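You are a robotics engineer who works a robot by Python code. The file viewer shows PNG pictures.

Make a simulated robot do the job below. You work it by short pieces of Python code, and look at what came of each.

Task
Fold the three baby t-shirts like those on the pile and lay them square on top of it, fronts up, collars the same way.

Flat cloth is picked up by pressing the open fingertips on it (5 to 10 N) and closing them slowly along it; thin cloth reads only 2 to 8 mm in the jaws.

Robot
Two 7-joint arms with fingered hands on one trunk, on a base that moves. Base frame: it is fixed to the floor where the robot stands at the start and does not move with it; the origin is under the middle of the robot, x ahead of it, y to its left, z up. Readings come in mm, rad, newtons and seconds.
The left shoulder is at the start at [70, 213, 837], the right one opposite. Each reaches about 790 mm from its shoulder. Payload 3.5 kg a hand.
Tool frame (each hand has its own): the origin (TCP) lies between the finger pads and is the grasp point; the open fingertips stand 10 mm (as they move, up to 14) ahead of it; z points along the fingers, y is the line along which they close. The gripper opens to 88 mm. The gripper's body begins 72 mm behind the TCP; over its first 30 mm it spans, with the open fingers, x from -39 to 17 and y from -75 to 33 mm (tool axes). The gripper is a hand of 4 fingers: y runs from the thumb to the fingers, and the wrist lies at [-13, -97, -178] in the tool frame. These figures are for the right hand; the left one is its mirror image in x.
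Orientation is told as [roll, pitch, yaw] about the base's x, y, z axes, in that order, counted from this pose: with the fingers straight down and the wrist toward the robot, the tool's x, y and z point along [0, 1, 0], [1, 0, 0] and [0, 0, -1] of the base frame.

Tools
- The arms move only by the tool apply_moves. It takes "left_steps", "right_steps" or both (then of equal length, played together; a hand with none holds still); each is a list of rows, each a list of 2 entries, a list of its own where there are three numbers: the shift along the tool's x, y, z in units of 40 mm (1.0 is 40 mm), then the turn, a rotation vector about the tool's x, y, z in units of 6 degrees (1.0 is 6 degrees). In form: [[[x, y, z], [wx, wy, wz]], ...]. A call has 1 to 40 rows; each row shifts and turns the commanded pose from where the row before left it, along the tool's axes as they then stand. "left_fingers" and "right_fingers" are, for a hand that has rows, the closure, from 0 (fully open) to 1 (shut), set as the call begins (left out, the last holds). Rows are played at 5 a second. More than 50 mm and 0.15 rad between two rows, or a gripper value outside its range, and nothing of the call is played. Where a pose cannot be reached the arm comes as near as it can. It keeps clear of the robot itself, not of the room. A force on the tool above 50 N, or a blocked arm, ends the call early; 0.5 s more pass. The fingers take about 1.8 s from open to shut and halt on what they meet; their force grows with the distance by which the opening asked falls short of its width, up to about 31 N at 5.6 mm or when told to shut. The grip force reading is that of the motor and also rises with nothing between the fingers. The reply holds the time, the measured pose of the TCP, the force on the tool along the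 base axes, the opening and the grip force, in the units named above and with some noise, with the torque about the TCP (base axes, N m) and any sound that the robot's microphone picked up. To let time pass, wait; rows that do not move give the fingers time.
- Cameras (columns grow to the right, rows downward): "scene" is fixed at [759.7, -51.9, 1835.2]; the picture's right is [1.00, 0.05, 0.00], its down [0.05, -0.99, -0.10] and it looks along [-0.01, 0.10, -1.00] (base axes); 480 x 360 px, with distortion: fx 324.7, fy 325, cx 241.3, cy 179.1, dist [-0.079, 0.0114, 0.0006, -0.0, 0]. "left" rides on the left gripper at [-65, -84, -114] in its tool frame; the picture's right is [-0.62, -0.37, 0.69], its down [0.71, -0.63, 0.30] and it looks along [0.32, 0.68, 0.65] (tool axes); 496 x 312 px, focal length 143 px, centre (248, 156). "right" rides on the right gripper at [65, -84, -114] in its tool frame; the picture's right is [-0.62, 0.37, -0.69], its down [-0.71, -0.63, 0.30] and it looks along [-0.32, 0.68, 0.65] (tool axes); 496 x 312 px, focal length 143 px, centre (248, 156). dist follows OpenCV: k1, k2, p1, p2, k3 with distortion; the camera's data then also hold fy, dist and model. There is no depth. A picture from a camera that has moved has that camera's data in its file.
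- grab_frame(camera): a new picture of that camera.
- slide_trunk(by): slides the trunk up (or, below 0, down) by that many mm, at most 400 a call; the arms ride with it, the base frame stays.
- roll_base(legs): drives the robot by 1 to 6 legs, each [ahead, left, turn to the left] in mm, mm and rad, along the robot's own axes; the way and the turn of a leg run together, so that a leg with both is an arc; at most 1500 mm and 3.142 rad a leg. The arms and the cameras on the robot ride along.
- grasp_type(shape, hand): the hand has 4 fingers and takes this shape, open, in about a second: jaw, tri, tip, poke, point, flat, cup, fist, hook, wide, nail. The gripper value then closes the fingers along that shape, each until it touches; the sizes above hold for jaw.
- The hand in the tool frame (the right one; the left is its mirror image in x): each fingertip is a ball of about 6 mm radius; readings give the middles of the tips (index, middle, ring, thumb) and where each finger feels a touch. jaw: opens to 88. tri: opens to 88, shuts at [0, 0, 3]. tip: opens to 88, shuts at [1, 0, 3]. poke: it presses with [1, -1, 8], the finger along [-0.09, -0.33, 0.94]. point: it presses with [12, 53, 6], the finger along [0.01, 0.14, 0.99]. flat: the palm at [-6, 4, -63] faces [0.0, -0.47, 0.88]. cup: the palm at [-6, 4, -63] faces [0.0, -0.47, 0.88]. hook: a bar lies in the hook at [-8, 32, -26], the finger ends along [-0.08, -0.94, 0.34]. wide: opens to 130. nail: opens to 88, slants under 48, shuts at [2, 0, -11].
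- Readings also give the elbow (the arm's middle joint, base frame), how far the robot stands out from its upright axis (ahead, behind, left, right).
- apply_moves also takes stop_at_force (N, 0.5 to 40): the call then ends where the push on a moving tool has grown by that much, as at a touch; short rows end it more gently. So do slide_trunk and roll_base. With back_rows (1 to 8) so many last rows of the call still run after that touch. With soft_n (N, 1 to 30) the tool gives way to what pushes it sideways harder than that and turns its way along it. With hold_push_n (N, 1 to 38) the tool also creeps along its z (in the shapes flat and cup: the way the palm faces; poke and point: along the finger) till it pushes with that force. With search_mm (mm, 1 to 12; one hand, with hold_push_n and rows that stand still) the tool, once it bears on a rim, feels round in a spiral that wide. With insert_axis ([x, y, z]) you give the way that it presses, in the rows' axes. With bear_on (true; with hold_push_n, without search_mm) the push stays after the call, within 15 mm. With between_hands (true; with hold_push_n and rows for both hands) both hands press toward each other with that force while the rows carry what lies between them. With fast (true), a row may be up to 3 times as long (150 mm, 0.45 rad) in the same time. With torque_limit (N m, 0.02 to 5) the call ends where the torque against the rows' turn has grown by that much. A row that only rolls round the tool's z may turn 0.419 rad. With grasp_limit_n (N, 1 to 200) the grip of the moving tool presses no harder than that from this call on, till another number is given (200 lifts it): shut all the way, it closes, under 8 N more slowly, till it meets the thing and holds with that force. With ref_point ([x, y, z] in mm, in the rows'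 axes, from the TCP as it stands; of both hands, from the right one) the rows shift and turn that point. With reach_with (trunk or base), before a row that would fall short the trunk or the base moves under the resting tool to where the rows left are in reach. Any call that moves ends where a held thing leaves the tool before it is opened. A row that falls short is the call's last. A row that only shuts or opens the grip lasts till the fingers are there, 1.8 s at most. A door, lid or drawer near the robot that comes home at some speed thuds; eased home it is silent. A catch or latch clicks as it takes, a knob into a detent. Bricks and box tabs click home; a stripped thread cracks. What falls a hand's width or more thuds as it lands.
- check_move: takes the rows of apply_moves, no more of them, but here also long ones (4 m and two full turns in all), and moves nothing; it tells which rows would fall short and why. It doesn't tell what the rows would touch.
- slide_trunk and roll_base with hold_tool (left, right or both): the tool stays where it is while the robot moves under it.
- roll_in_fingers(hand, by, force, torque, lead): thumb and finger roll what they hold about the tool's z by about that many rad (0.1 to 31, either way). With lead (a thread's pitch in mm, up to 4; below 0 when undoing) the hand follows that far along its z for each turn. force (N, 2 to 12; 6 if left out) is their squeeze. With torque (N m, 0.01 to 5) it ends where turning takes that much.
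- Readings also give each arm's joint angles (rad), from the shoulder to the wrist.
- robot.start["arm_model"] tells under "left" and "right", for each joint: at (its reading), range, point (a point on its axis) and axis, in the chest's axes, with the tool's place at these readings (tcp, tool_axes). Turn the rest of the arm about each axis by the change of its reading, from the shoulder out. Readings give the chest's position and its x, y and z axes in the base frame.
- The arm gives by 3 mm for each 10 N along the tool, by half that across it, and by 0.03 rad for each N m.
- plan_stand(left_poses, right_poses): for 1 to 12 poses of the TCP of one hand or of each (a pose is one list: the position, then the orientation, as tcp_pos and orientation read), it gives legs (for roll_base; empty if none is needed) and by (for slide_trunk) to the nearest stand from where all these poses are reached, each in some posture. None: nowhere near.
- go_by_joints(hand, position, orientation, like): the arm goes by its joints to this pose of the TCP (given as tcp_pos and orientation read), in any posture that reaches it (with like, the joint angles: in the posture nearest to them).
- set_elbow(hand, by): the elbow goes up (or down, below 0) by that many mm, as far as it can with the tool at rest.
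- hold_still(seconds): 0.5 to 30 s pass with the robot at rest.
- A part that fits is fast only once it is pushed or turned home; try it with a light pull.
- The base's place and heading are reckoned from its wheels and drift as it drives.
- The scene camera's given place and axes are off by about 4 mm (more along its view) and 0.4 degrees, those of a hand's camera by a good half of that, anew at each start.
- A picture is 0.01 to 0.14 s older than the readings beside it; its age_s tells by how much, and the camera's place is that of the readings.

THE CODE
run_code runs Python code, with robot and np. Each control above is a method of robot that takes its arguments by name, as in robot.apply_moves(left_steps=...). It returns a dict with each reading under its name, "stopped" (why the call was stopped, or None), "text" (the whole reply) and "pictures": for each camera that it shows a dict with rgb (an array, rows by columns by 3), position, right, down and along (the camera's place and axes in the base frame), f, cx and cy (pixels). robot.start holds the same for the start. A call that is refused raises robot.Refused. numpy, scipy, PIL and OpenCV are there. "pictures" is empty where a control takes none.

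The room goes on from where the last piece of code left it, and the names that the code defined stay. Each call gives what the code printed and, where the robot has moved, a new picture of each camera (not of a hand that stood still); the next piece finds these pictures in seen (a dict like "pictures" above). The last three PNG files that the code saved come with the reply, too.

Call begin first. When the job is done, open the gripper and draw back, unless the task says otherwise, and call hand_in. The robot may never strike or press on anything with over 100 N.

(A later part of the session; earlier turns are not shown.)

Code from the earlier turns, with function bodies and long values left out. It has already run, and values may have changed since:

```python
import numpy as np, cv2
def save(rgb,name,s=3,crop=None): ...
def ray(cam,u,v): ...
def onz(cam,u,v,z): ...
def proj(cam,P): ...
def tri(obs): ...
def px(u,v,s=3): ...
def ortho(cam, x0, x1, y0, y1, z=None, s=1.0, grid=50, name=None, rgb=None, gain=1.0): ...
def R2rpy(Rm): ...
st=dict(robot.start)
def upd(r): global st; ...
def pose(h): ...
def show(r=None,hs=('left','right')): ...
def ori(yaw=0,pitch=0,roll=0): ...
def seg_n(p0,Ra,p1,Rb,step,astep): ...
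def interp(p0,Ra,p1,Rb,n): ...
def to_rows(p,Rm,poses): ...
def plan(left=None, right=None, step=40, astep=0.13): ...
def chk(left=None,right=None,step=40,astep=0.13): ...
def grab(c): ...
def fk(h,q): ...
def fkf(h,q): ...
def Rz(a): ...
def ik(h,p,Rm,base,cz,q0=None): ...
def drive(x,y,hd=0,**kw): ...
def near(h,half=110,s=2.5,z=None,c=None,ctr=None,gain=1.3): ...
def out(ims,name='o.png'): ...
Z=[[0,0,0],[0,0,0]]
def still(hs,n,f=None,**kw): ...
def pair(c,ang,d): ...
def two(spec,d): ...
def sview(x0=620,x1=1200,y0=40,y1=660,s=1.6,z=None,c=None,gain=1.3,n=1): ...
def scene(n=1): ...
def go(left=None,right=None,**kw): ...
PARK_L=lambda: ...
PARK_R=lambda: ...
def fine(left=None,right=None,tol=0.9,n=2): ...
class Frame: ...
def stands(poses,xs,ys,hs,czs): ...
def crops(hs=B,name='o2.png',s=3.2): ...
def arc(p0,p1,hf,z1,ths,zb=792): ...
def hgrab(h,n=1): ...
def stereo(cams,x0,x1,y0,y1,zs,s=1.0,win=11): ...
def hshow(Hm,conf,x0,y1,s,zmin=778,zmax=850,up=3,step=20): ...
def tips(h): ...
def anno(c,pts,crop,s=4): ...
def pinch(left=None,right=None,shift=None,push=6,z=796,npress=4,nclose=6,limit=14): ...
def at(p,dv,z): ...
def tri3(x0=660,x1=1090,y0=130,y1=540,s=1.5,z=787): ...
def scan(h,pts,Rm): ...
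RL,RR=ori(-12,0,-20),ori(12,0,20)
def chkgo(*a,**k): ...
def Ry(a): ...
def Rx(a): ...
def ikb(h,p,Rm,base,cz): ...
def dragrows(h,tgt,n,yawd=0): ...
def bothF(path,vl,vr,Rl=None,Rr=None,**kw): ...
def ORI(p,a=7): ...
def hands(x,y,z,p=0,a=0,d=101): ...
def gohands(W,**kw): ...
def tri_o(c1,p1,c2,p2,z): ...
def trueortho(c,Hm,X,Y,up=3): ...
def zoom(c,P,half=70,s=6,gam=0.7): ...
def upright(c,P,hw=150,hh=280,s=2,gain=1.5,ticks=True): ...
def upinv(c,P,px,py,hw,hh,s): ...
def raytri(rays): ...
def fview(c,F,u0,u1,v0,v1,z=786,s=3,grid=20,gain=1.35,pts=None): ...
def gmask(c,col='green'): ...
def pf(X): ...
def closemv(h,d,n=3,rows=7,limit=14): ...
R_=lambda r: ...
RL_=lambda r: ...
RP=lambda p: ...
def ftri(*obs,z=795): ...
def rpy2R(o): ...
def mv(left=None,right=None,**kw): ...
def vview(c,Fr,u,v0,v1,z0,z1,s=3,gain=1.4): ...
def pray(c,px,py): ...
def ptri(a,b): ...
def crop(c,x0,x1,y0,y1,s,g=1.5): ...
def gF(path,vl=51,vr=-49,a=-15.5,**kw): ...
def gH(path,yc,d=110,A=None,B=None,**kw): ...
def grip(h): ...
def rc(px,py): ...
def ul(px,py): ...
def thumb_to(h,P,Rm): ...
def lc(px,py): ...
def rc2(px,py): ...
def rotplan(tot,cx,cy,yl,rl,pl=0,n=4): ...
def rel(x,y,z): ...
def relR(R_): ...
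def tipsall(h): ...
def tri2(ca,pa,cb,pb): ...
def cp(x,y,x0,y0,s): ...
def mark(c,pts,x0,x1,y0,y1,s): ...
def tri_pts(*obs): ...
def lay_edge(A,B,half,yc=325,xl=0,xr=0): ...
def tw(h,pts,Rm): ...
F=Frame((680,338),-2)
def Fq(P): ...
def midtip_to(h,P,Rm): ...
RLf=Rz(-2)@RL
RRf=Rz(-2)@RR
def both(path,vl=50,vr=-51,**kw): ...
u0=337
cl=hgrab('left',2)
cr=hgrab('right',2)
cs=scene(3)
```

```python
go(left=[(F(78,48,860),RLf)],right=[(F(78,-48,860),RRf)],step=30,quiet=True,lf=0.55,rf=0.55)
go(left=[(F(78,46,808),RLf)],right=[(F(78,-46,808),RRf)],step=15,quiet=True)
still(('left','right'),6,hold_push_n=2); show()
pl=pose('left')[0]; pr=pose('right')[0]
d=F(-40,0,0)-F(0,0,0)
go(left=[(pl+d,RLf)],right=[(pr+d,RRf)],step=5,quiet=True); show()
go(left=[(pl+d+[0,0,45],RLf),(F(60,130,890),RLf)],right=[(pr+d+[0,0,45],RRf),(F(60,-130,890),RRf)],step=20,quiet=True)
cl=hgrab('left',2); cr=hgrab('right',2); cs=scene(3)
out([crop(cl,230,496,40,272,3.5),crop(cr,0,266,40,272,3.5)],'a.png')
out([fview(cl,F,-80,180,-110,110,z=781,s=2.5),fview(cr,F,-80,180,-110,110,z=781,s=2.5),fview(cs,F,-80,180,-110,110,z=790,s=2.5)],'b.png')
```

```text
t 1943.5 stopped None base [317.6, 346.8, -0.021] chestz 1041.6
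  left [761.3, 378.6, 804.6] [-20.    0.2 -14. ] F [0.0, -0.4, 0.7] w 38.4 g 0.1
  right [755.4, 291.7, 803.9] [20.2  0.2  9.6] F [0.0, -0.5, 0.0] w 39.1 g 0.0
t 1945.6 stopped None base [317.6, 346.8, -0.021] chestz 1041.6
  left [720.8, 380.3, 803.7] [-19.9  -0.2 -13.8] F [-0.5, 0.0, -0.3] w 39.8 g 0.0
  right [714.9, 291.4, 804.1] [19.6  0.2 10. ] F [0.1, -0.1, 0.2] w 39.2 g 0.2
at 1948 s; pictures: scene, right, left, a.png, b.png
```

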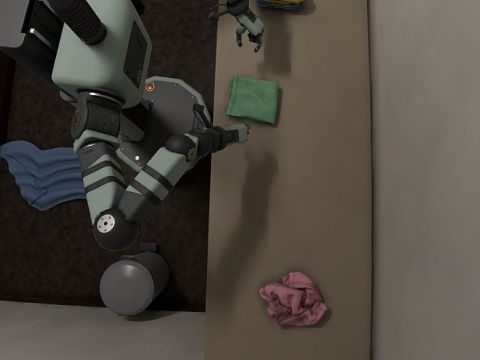

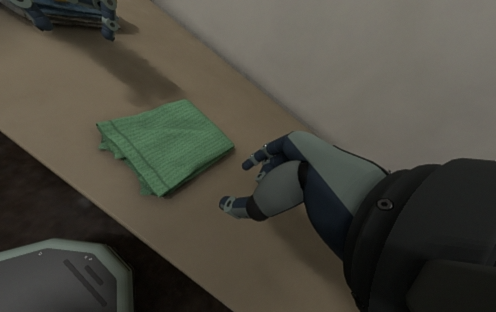

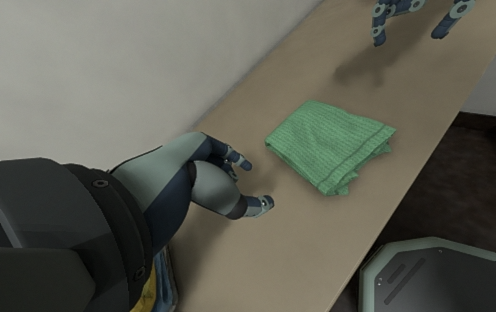

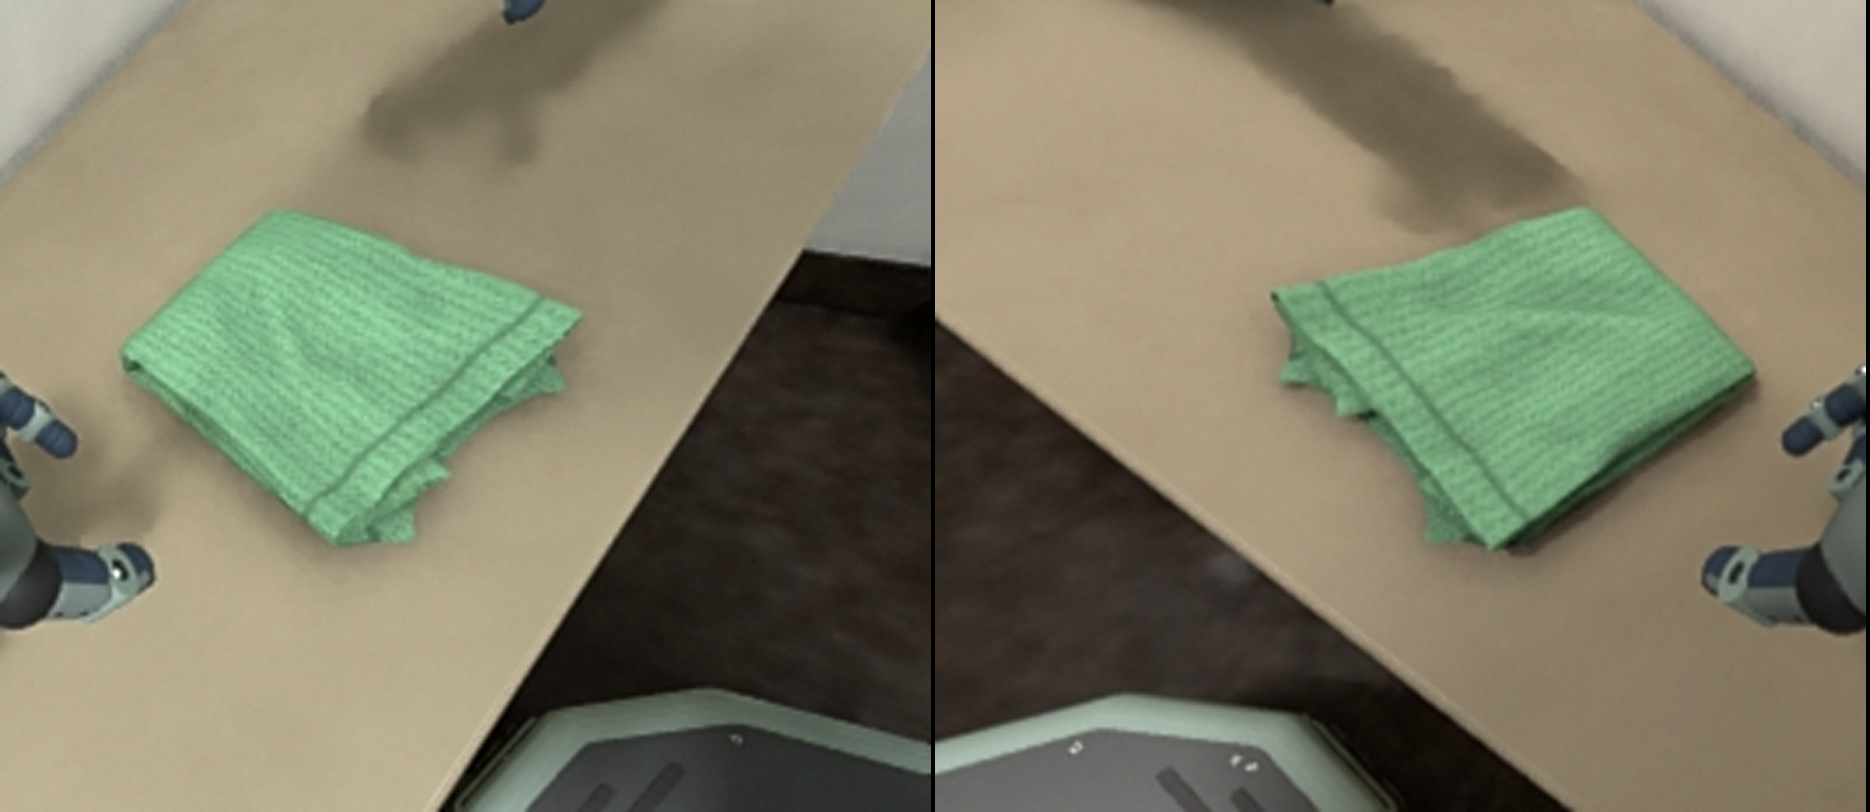

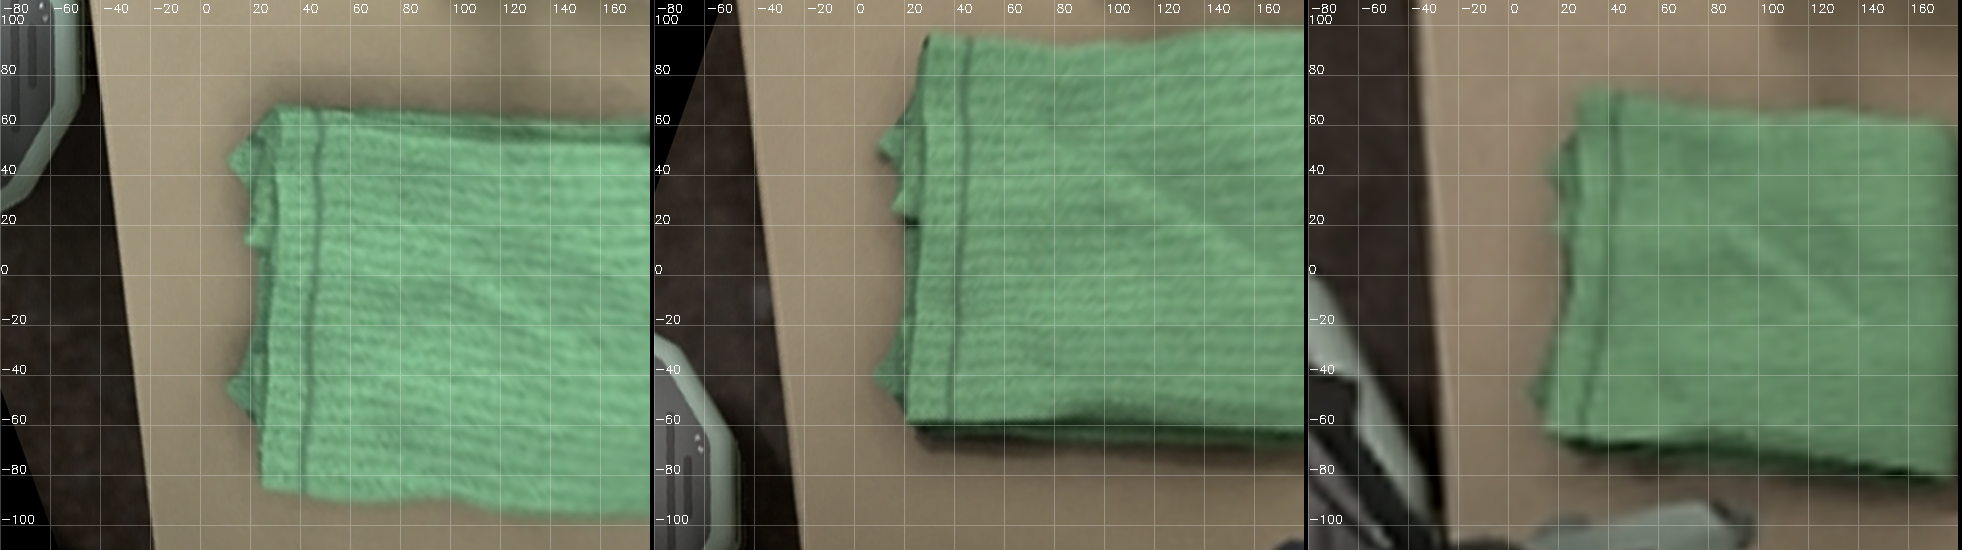

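```python
go(left=[(F(72,46,850),RLf)],right=[(F(72,-46,850),RRf)],step=30,quiet=True)
go(left=[(F(72,46,800),RLf)],right=[(F(72,-46,800),RRf)],step=15,quiet=True)
still(('left','right'),8,hold_push_n=5); show()
pl=pose('left')[0]; pr=pose('right')[0]
eu=F(1,0,0)-F(0,0,0)
def slide2(dl,dr,push=5,n=8,dyaw=0):
    a={}
    for h,d in (('left',dl),('right',dr)):
        Rm=pose(h)[1]; dt=Rm.T@np.array(d,float)/40/n; w=Rm.T@np.array([0,0,dyaw/6/n])
        a[h+'_steps']=[[[float(x) for x in dt],[float(x) for x in w]]]*n+[Z]
    upd(robot.apply_moves(**a,hold_push_n=push)); show()
slide2(-31*eu,-21*eu,dyaw=6)
cl=hgrab('left',2); cr=hgrab('right',2)
out([crop(cl,180,446,60,292,3.5),crop(cr,50,316,60,292,3.5)],'a.png')
out([fview(cl,F,-80,180,-110,110,z=783,s=3),fview(cr,F,-80,180,-110,110,z=783,s=3)],'b.png')
```

```text
t 1953.3 stopped None base [317.6, 346.8, -0.021] chestz 1038.7
  left [753.8, 381.9, 798.7] [-19.5  -0.3 -14.1] F [-0.5, 1.7, 3.8] w 39.8 g 0.1
  right [750.0, 290.2, 798.8] [20.1 -0.2 10.3] F [0.0, -0.6, 3.8] w 40.6 g 0.0
t 1955.7 stopped None base [317.6, 346.9, -0.021] chestz 1038.7
  left [720.8, 380.3, 796.1] [-19.8  -0.2  -8. ] F [1.1, -0.1, 4.4] w 17.8 g 1.1
  right [727.5, 290.3, 798.2] [19.8 -0.2 15.9] F [1.2, 0.0, 4.3] w 39.2 g 0.0
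at 1956 s; pictures: scene, right, left, a.png, b.png
```

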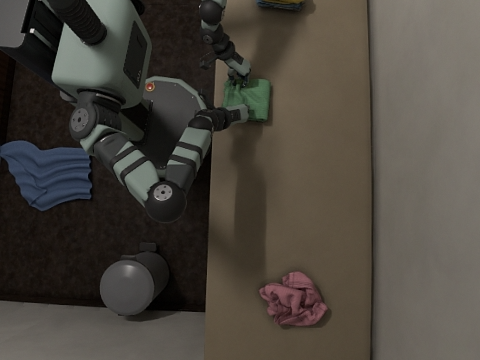

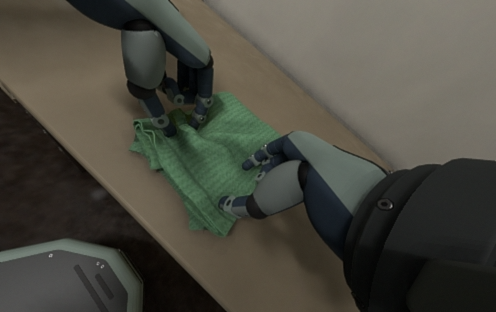

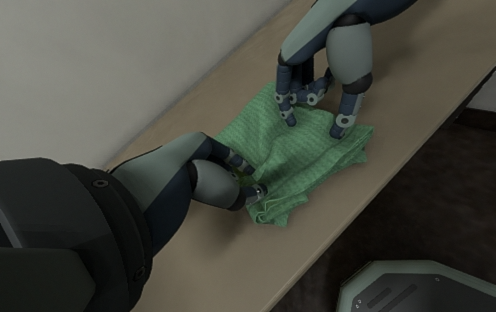

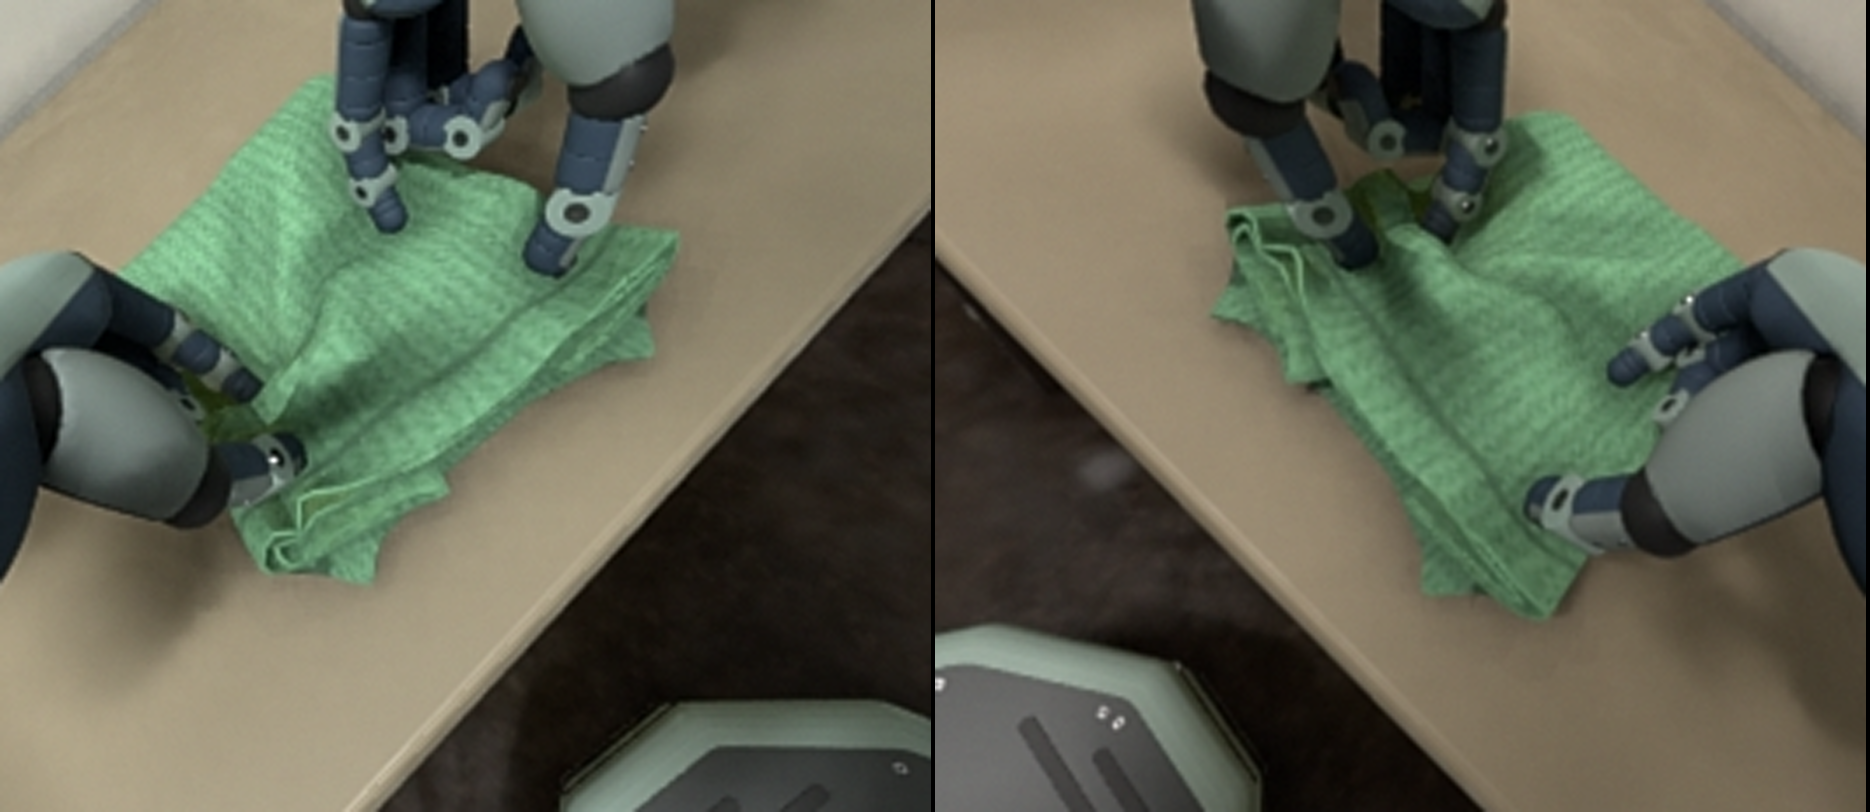

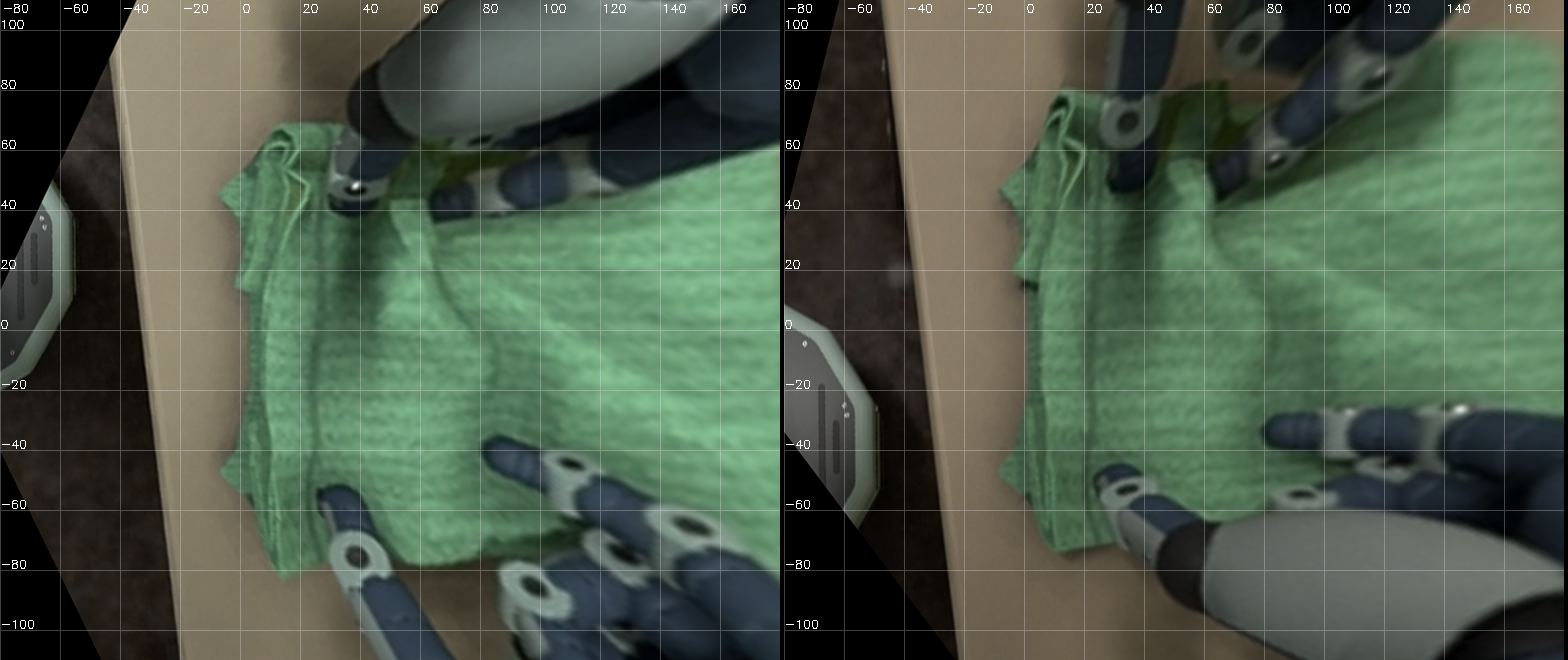

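```python
still(('left',),4,f=0.52); show()
pl=pose('left')[0]; pr=pose('right')[0]
mv(left=[(pl+[0,0,45],pose('left')[1])],right=[(pr+[0,0,45],pose('right')[1])],step=20,quiet=True); show()
go(left=[(F(40,130,890),RLf)],right=[(F(40,-130,890),RRf)],step=30,quiet=True)
cl=hgrab('left',2); cr=hgrab('right',2); cs=scene(3)
out([crop(cl,230,496,40,272,3.5),crop(cr,0,266,40,272,3.5)],'a.png')
out([fview(cl,F,-80,180,-110,110,z=781,s=2.5),fview(cr,F,-80,180,-110,110,z=781,s=2.5),fview(cs,F,-80,180,-110,110,z=790,s=2.5)],'b.png')
```

```text
t 1958.5 stopped None base [317.6, 346.8, -0.021] chestz 1038.7
  left [721.7, 380.0, 796.9] [-19.8  -0.1  -8.1] F [-0.2, -0.4, 1.0] w 24.1 g 2.9
  right [727.6, 290.1, 798.5] [19.8 -0.3 15.8] F [1.3, 0.9, 4.7] w 37.4 g 0.0
t 1960.4 stopped None base [317.6, 346.8, -0.021] chestz 1038.7
  left [722.2, 378.9, 838.4] [-19.8  -0.1  -8.1] F [0.7, -0.2, -1.0] w 41.4 g 0.1
  right [727.5, 290.4, 841.1] [19.7  0.1 15.8] F [0.4, 0.3, -0.4] w 40.2 g 0.0
at 1962 s; pictures: scene, right, left, a.png, b.png
```

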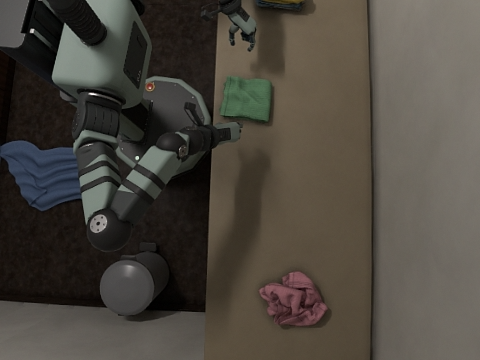

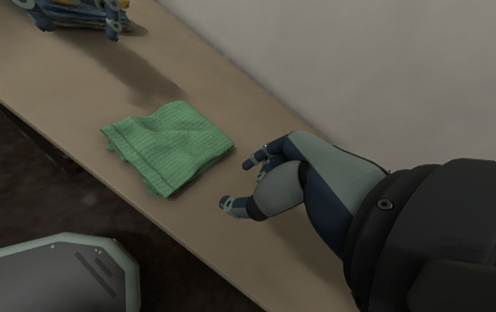

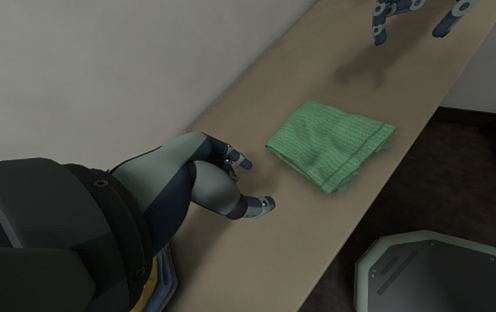

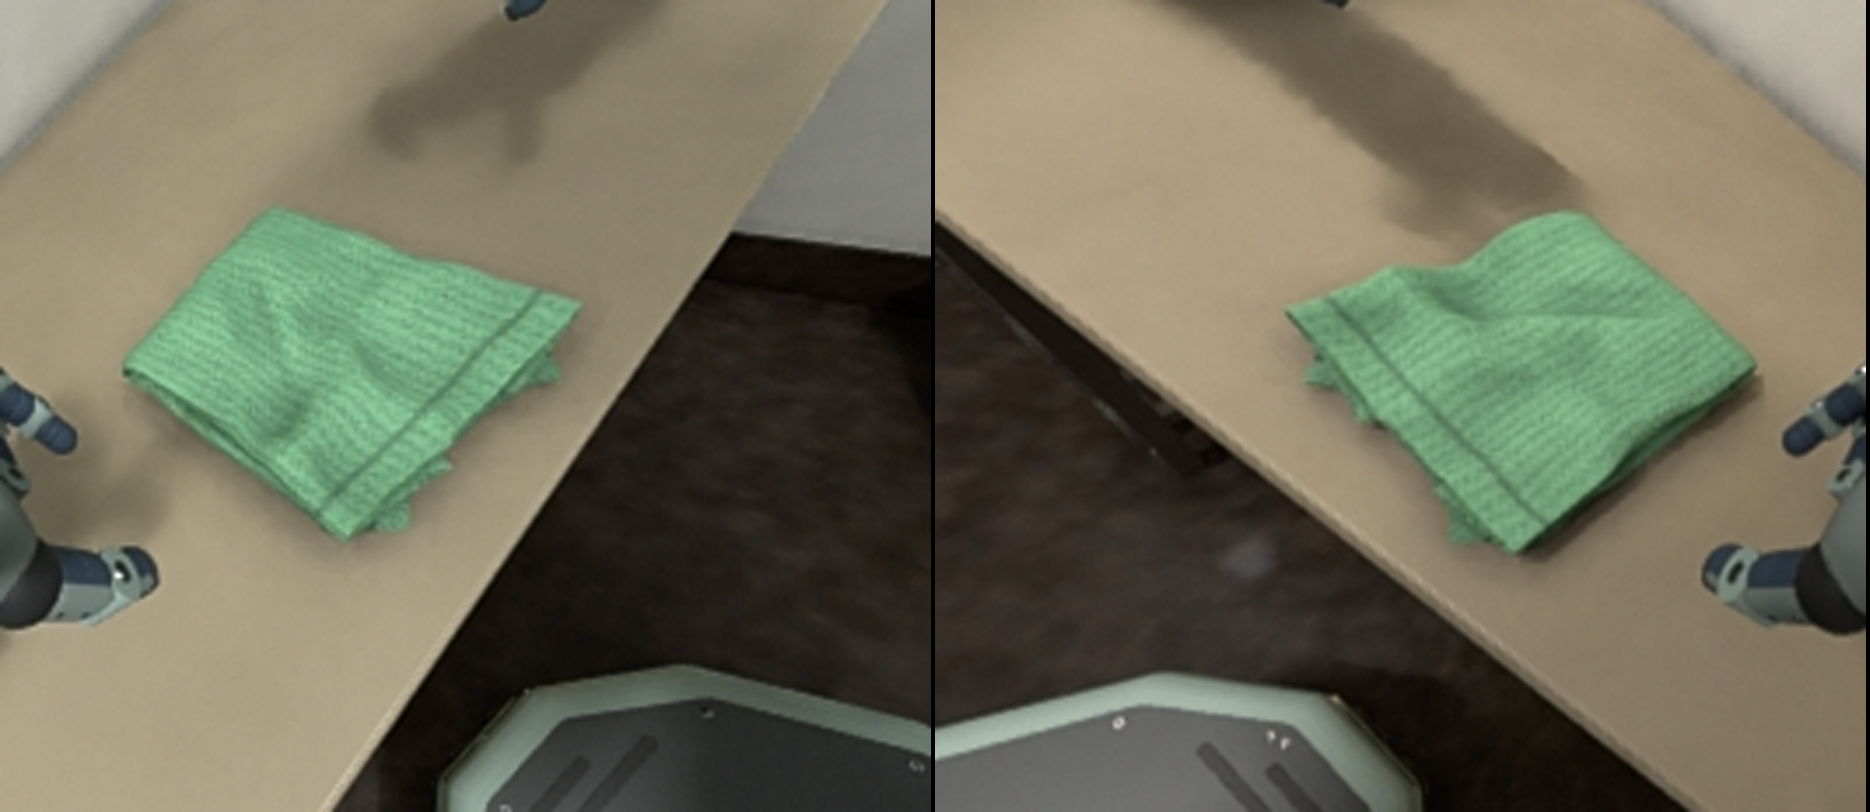

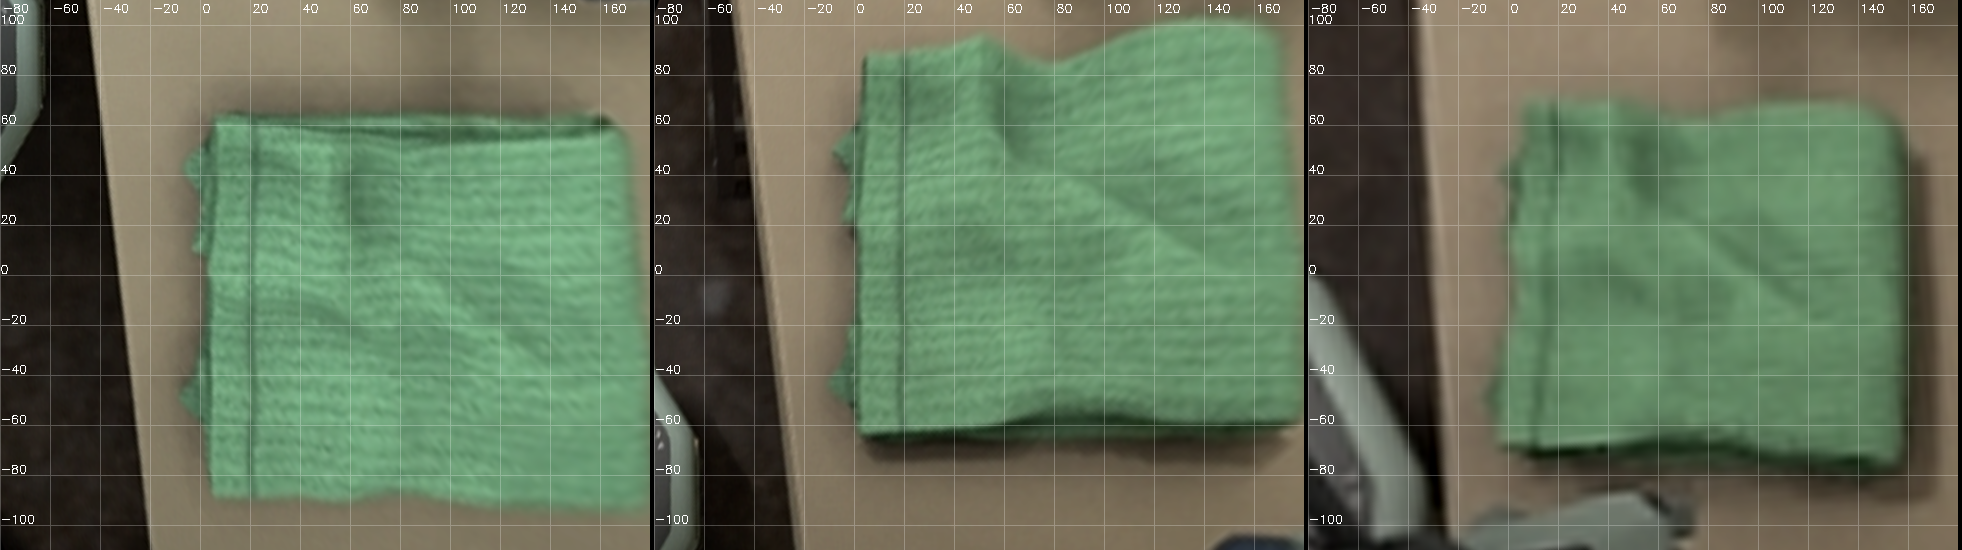

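```python
go(left=[(rel(430,130,960),relR(RL))],right=[(rel(430,-130,960),relR(RR))],step=35,quiet=True,lf=0.72,rf=0.72)
drive(310,715,4.3)
show()
cl=hgrab('left',3); cr=hgrab('right',3)
G=Frame((730,740),4.3)
out([cl['rgb'],cr['rgb']],'a.png')
out([fview(cl,G,-140,240,-140,140,z=782,s=2.5),fview(cr,G,-140,240,-140,140,z=782,s=2.5)],'b.png')
out([fview(cl,G,-140,240,-140,140,z=842,s=2.5),fview(cr,G,-140,240,-140,140,z=842,s=2.5)],'c.png')
```

```text
base [314.9, 725.2, 0.075] None
t 1967.2 stopped None base [314.9, 725.2, 0.075] chestz 1038.6
  left [734.8, 884.5, 958.1] [-19.8  -0.2  -7.6] F [0.8, -0.3, 0.9] w 24.3 g 0.0
  right [750.9, 627.0, 961.4] [19.7 -0.1 16.5] F [-0.2, -0.7, -1.1] w 23.9 g 0.1
at 1967 s; pictures: scene, right, left, a.png, b.png, c.png
```

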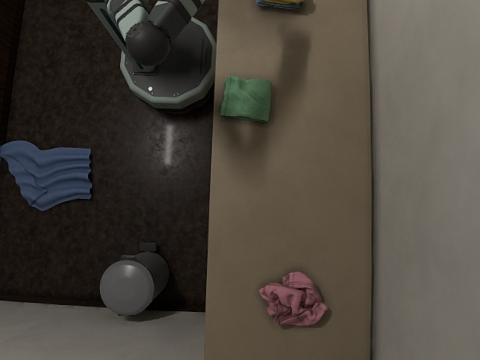

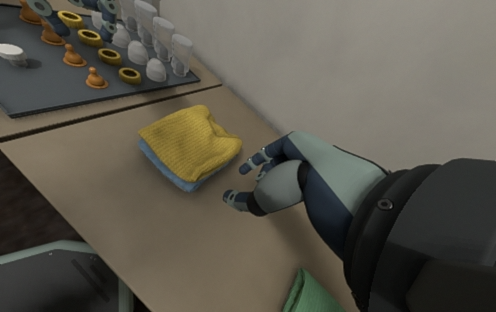

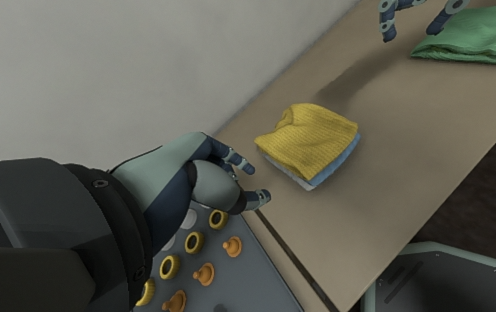

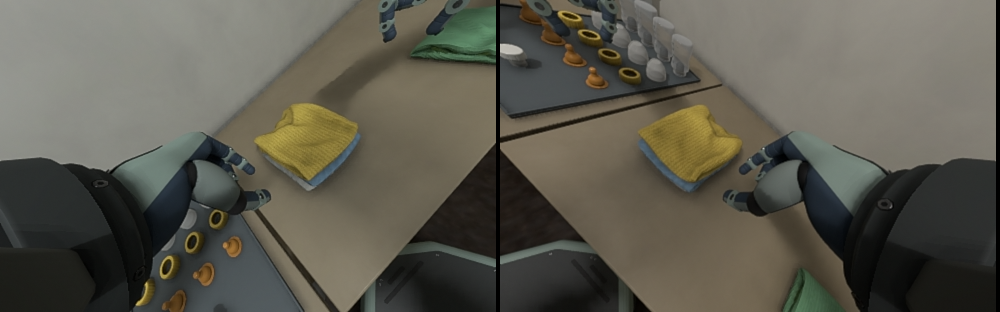

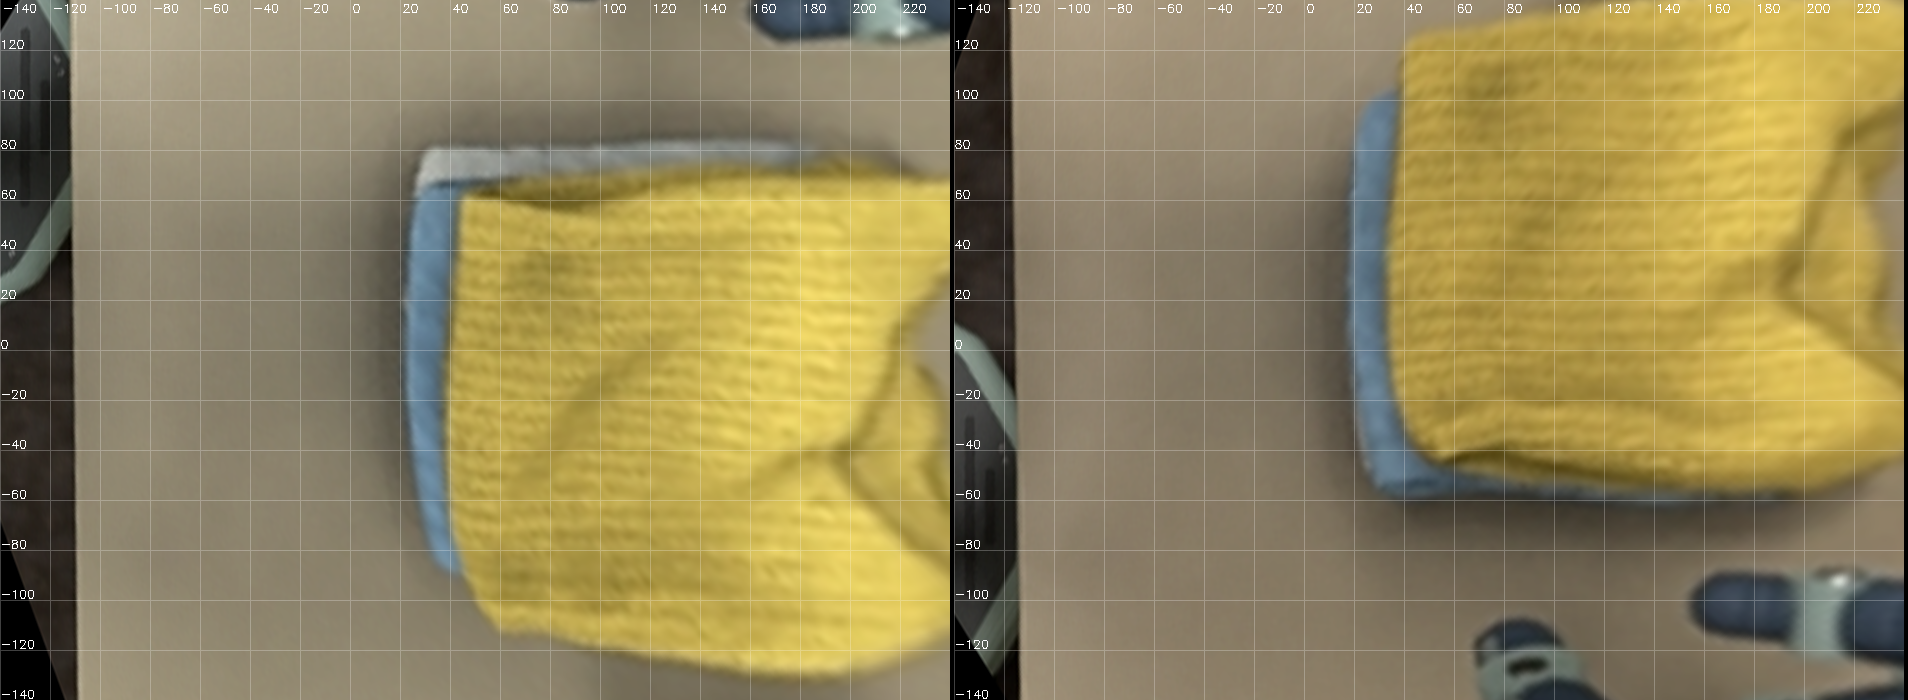

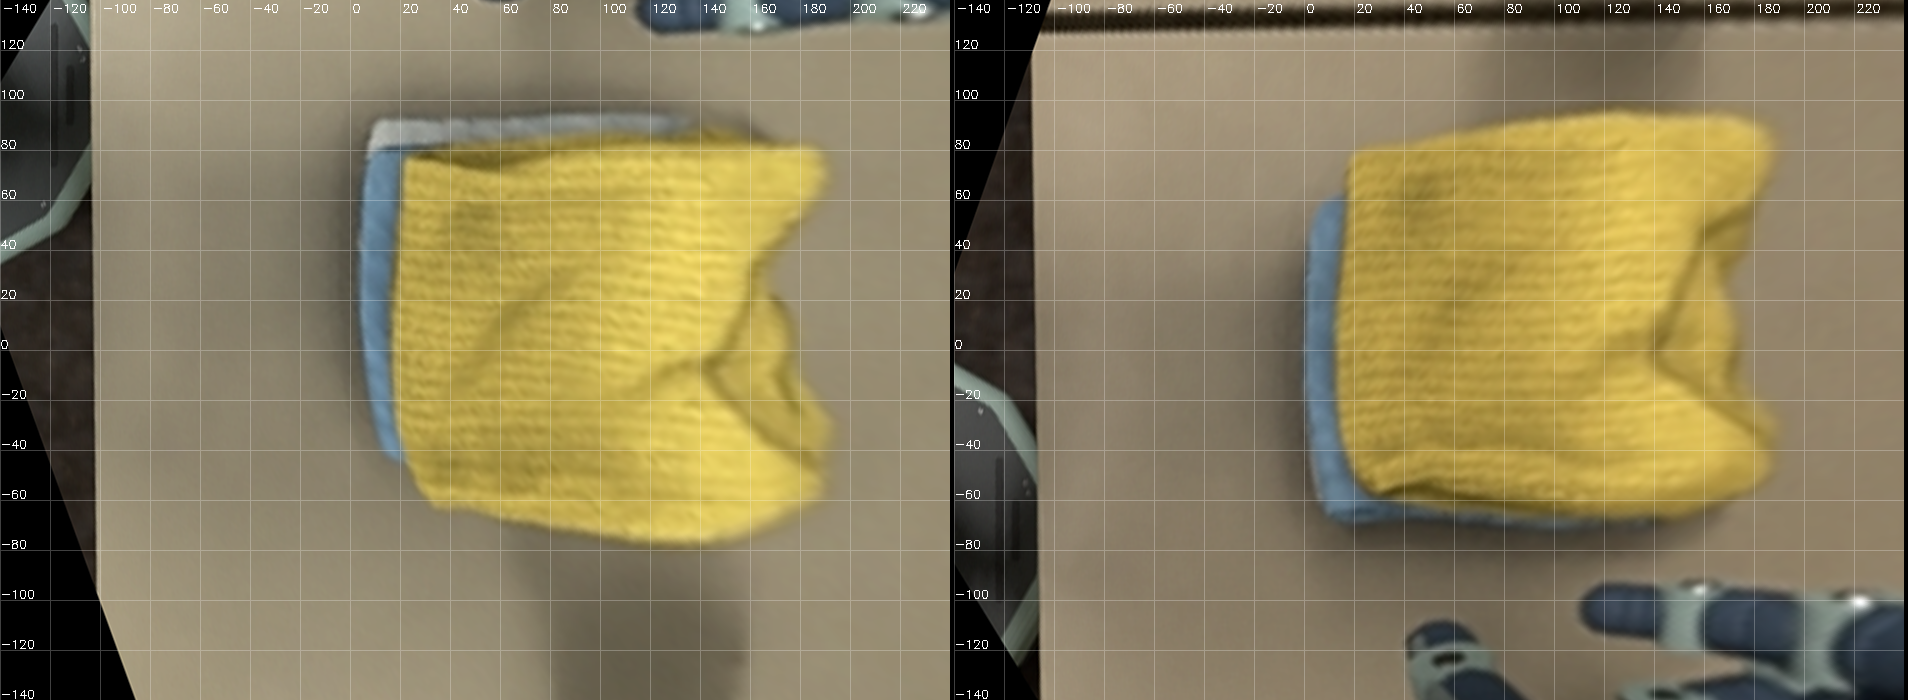

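```python
drive(345,738,4.3)
RLg=Rz(4.3)@RL; RRg=Rz(4.3)@RR
go(left=[(G(142,62,900),RLg)],right=[(G(142,-42,900),RRg)],step=30,quiet=True,lf=0.68,rf=0.68); show()
cl=hgrab('left',3); cr=hgrab('right',3)
pp=list(tips('left'))+list(tips('right'))
out([crop(cl,200,466,60,292,3.5),crop(cr,30,296,60,292,3.5)],'a.png')
out([fview(cl,G,-20,220,-100,120,z=848,s=3.5,pts=pp),fview(cr,G,-20,220,-100,120,z=848,s=3.5,pts=pp)],'b.png')
```

```text
base [345.0, 735.6, 0.071] None
t 1970.6 stopped None base [345.0, 735.6, 0.071] chestz 1040.6
  left [864.1, 812.1, 901.9] [-20.    0.   -7.6] F [0.1, -0.7, -0.1] w 28.4 g 0.0
  right [875.3, 708.2, 901.6] [19.7 -0.3 16.1] F [-0.7, 0.8, 0.1] w 26.6 g 0.0
at 1971 s; pictures: scene, right, left, a.png, b.png
```

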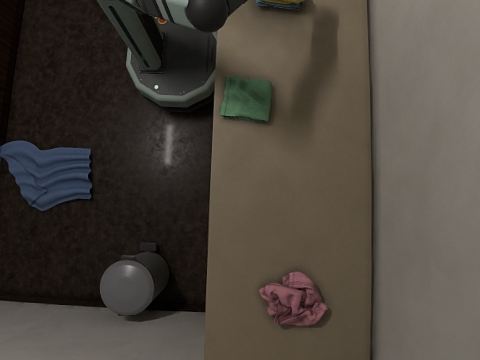

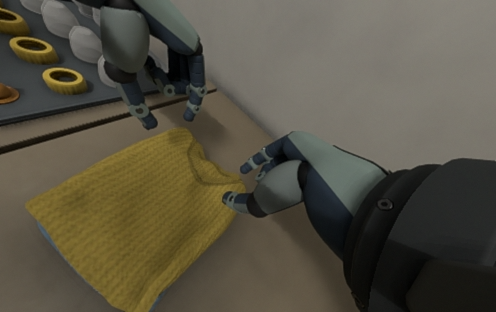

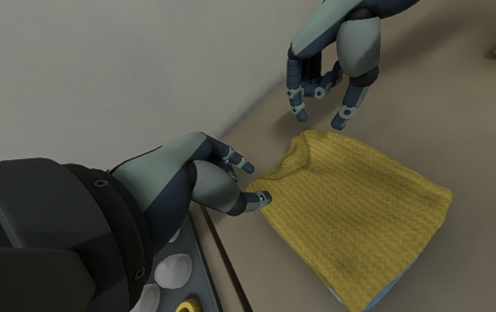

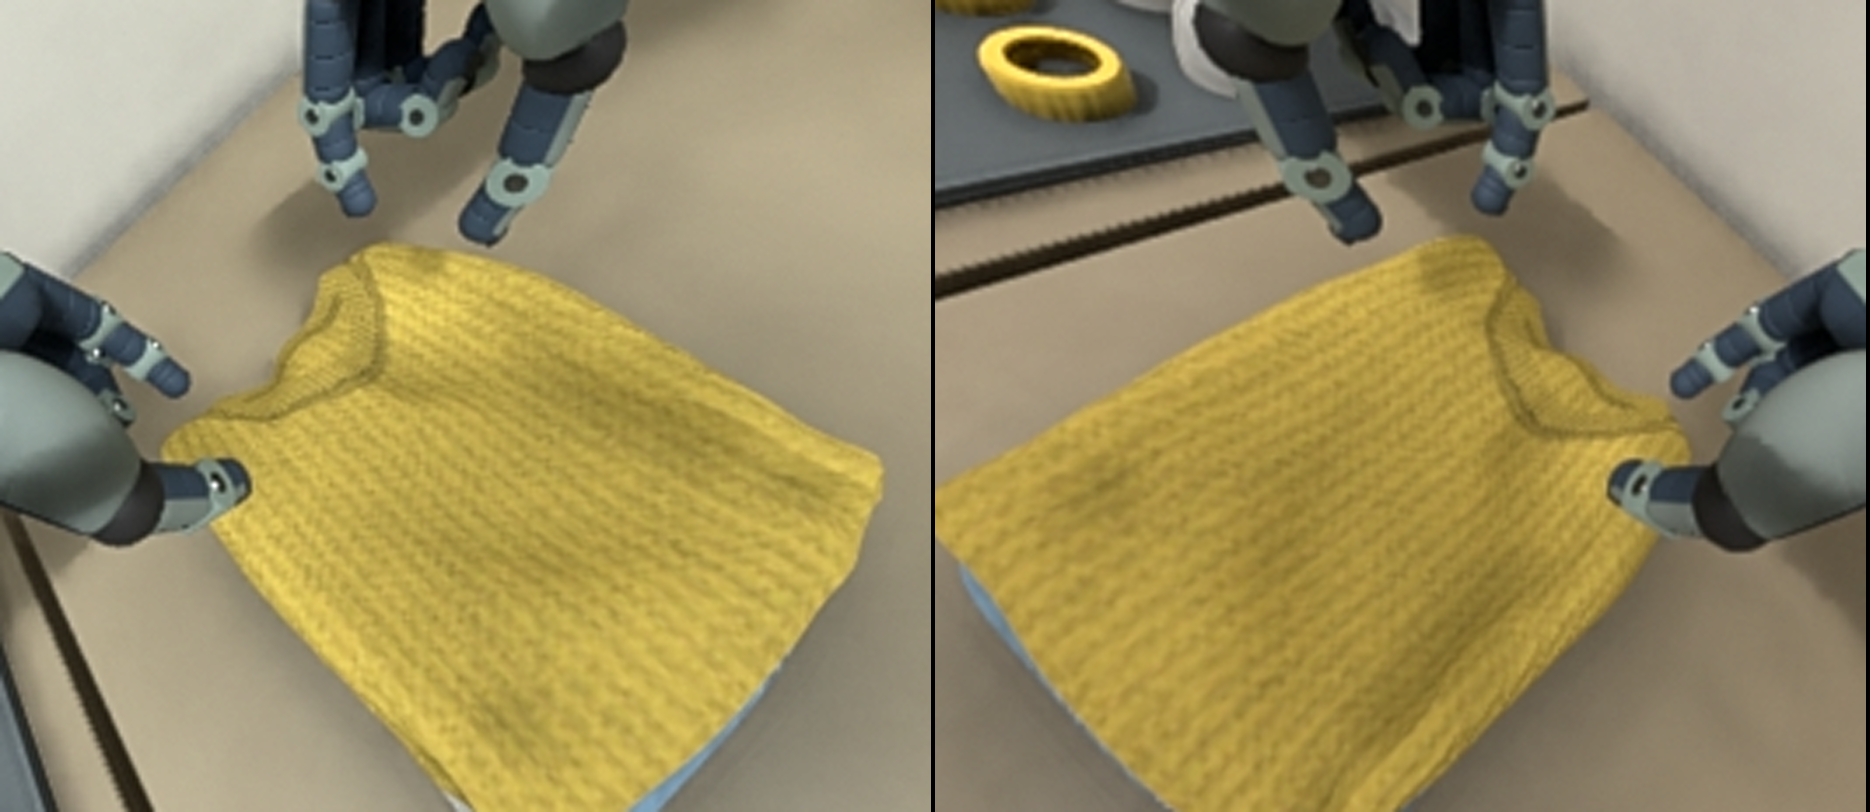

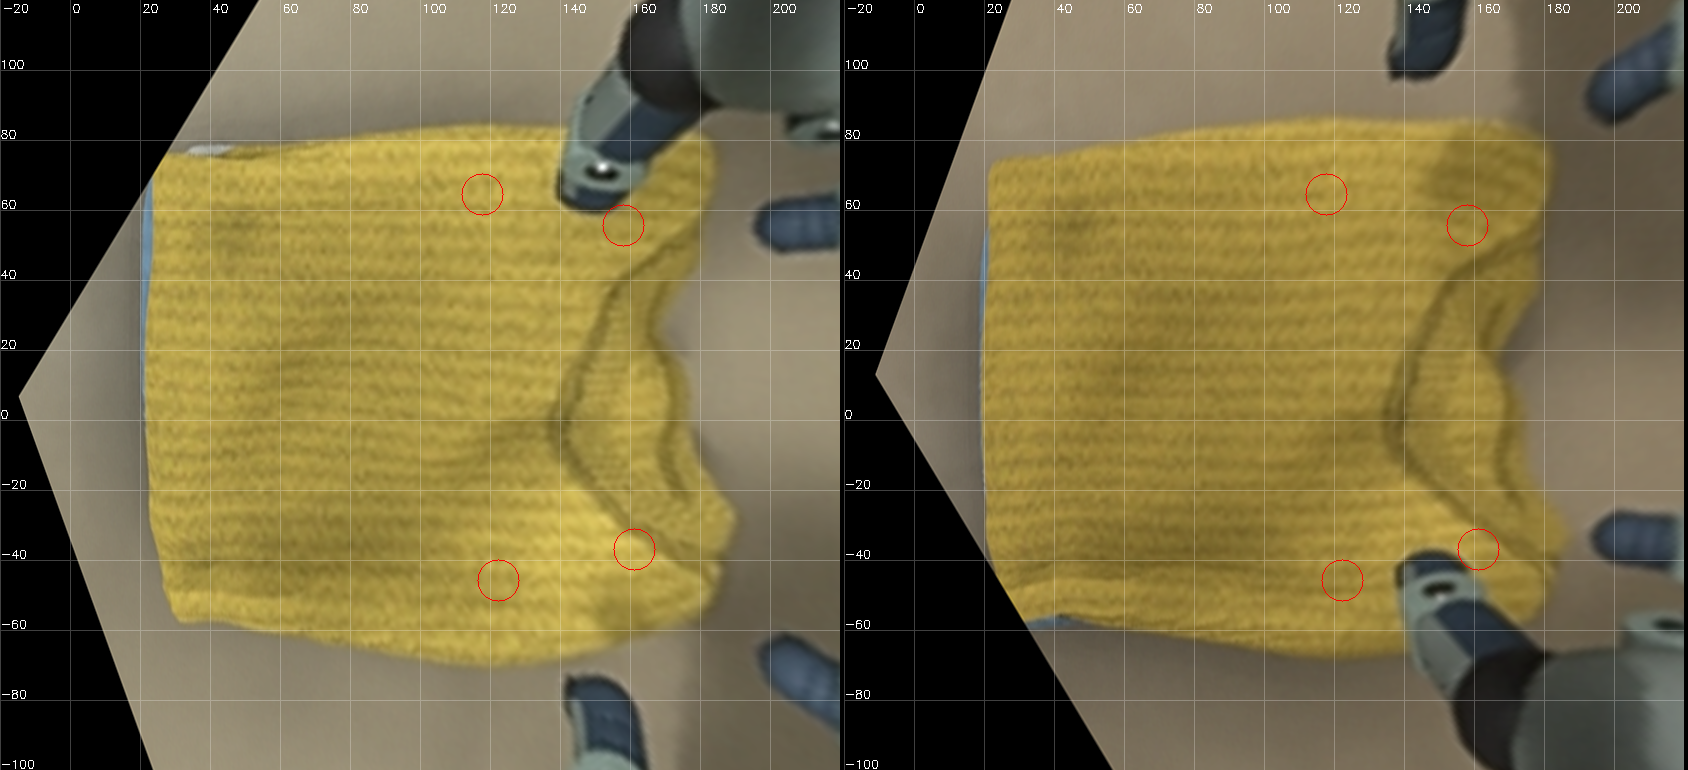

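```python
go(left=[(G(146,62,862),RLg)],right=[(G(146,-42,862),RRg)],step=20,quiet=True)
go(left=[(G(146,62,840),RLg)],right=[(G(146,-42,840),RRg)],step=6,quiet=True,stop_at_force=3)
still(('left','right'),3); show()
upd(robot.apply_moves(left_steps=[Z]*7,right_steps=[Z]*7,left_fingers=1.0,right_fingers=1.0,grasp_limit_n=12)); show()
print([st[h+'_fingertips'][::3] for h in ('left','right')])
go(left=[(G(144,62,860),RLg),(G(132,62,895),RLg)],right=[(G(144,-42,860),RRg),(G(132,-42,895),RRg)],step=10,quiet=True); show()
cl=hgrab('left',2); cr=hgrab('right',2)
out([crop(cl,200,466,60,292,3.5),crop(cr,30,296,60,292,3.5)],'a.png')
```

```text
t 1975.0 stopped None base [345.0, 735.6, 0.071] chestz 1040.7
  left [871.2, 811.9, 839.3] [-20.    0.   -7.6] F [-0.1, -0.3, 0.1] w 29.2 g 0.1
  right [877.5, 707.3, 840.4] [19.9  0.1 16.2] F [0.3, 0.8, 0.3] w 19.8 g 3.7
t 1977.0 stopped None base [345.1, 735.6, 0.071] chestz 1040.7
  left [871.0, 811.8, 839.5] [-20.    0.   -7.6] F [-0.5, -0.5, 1.7] w 0.1 g 12.1
  right [877.4, 707.3, 840.6] [19.9  0.1 16.2] F [-0.5, -0.3, 0.7] w 9.2 g 12.0
[[[-1.7, 6.5, 4.6], [0.2, -6.0, 4.1]], [[1.0, 7.0, 2.3], [1.2, -5.0, 0.5]]]
t 1978.9 stopped None base [345.0, 735.6, 0.071] chestz 1040.7
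  left [856.1, 812.9, 894.8] [-19.9  -0.1  -8.1] F [0.3, 0.0, 0.2] w 0.1 g 11.7
  right [865.2, 708.5, 893.2] [19.8 -0.3 16.7] F [0.3, 0.1, -0.2] w 9.1 g 12.1
at 1979 s; pictures: scene, right, left, a.png
```

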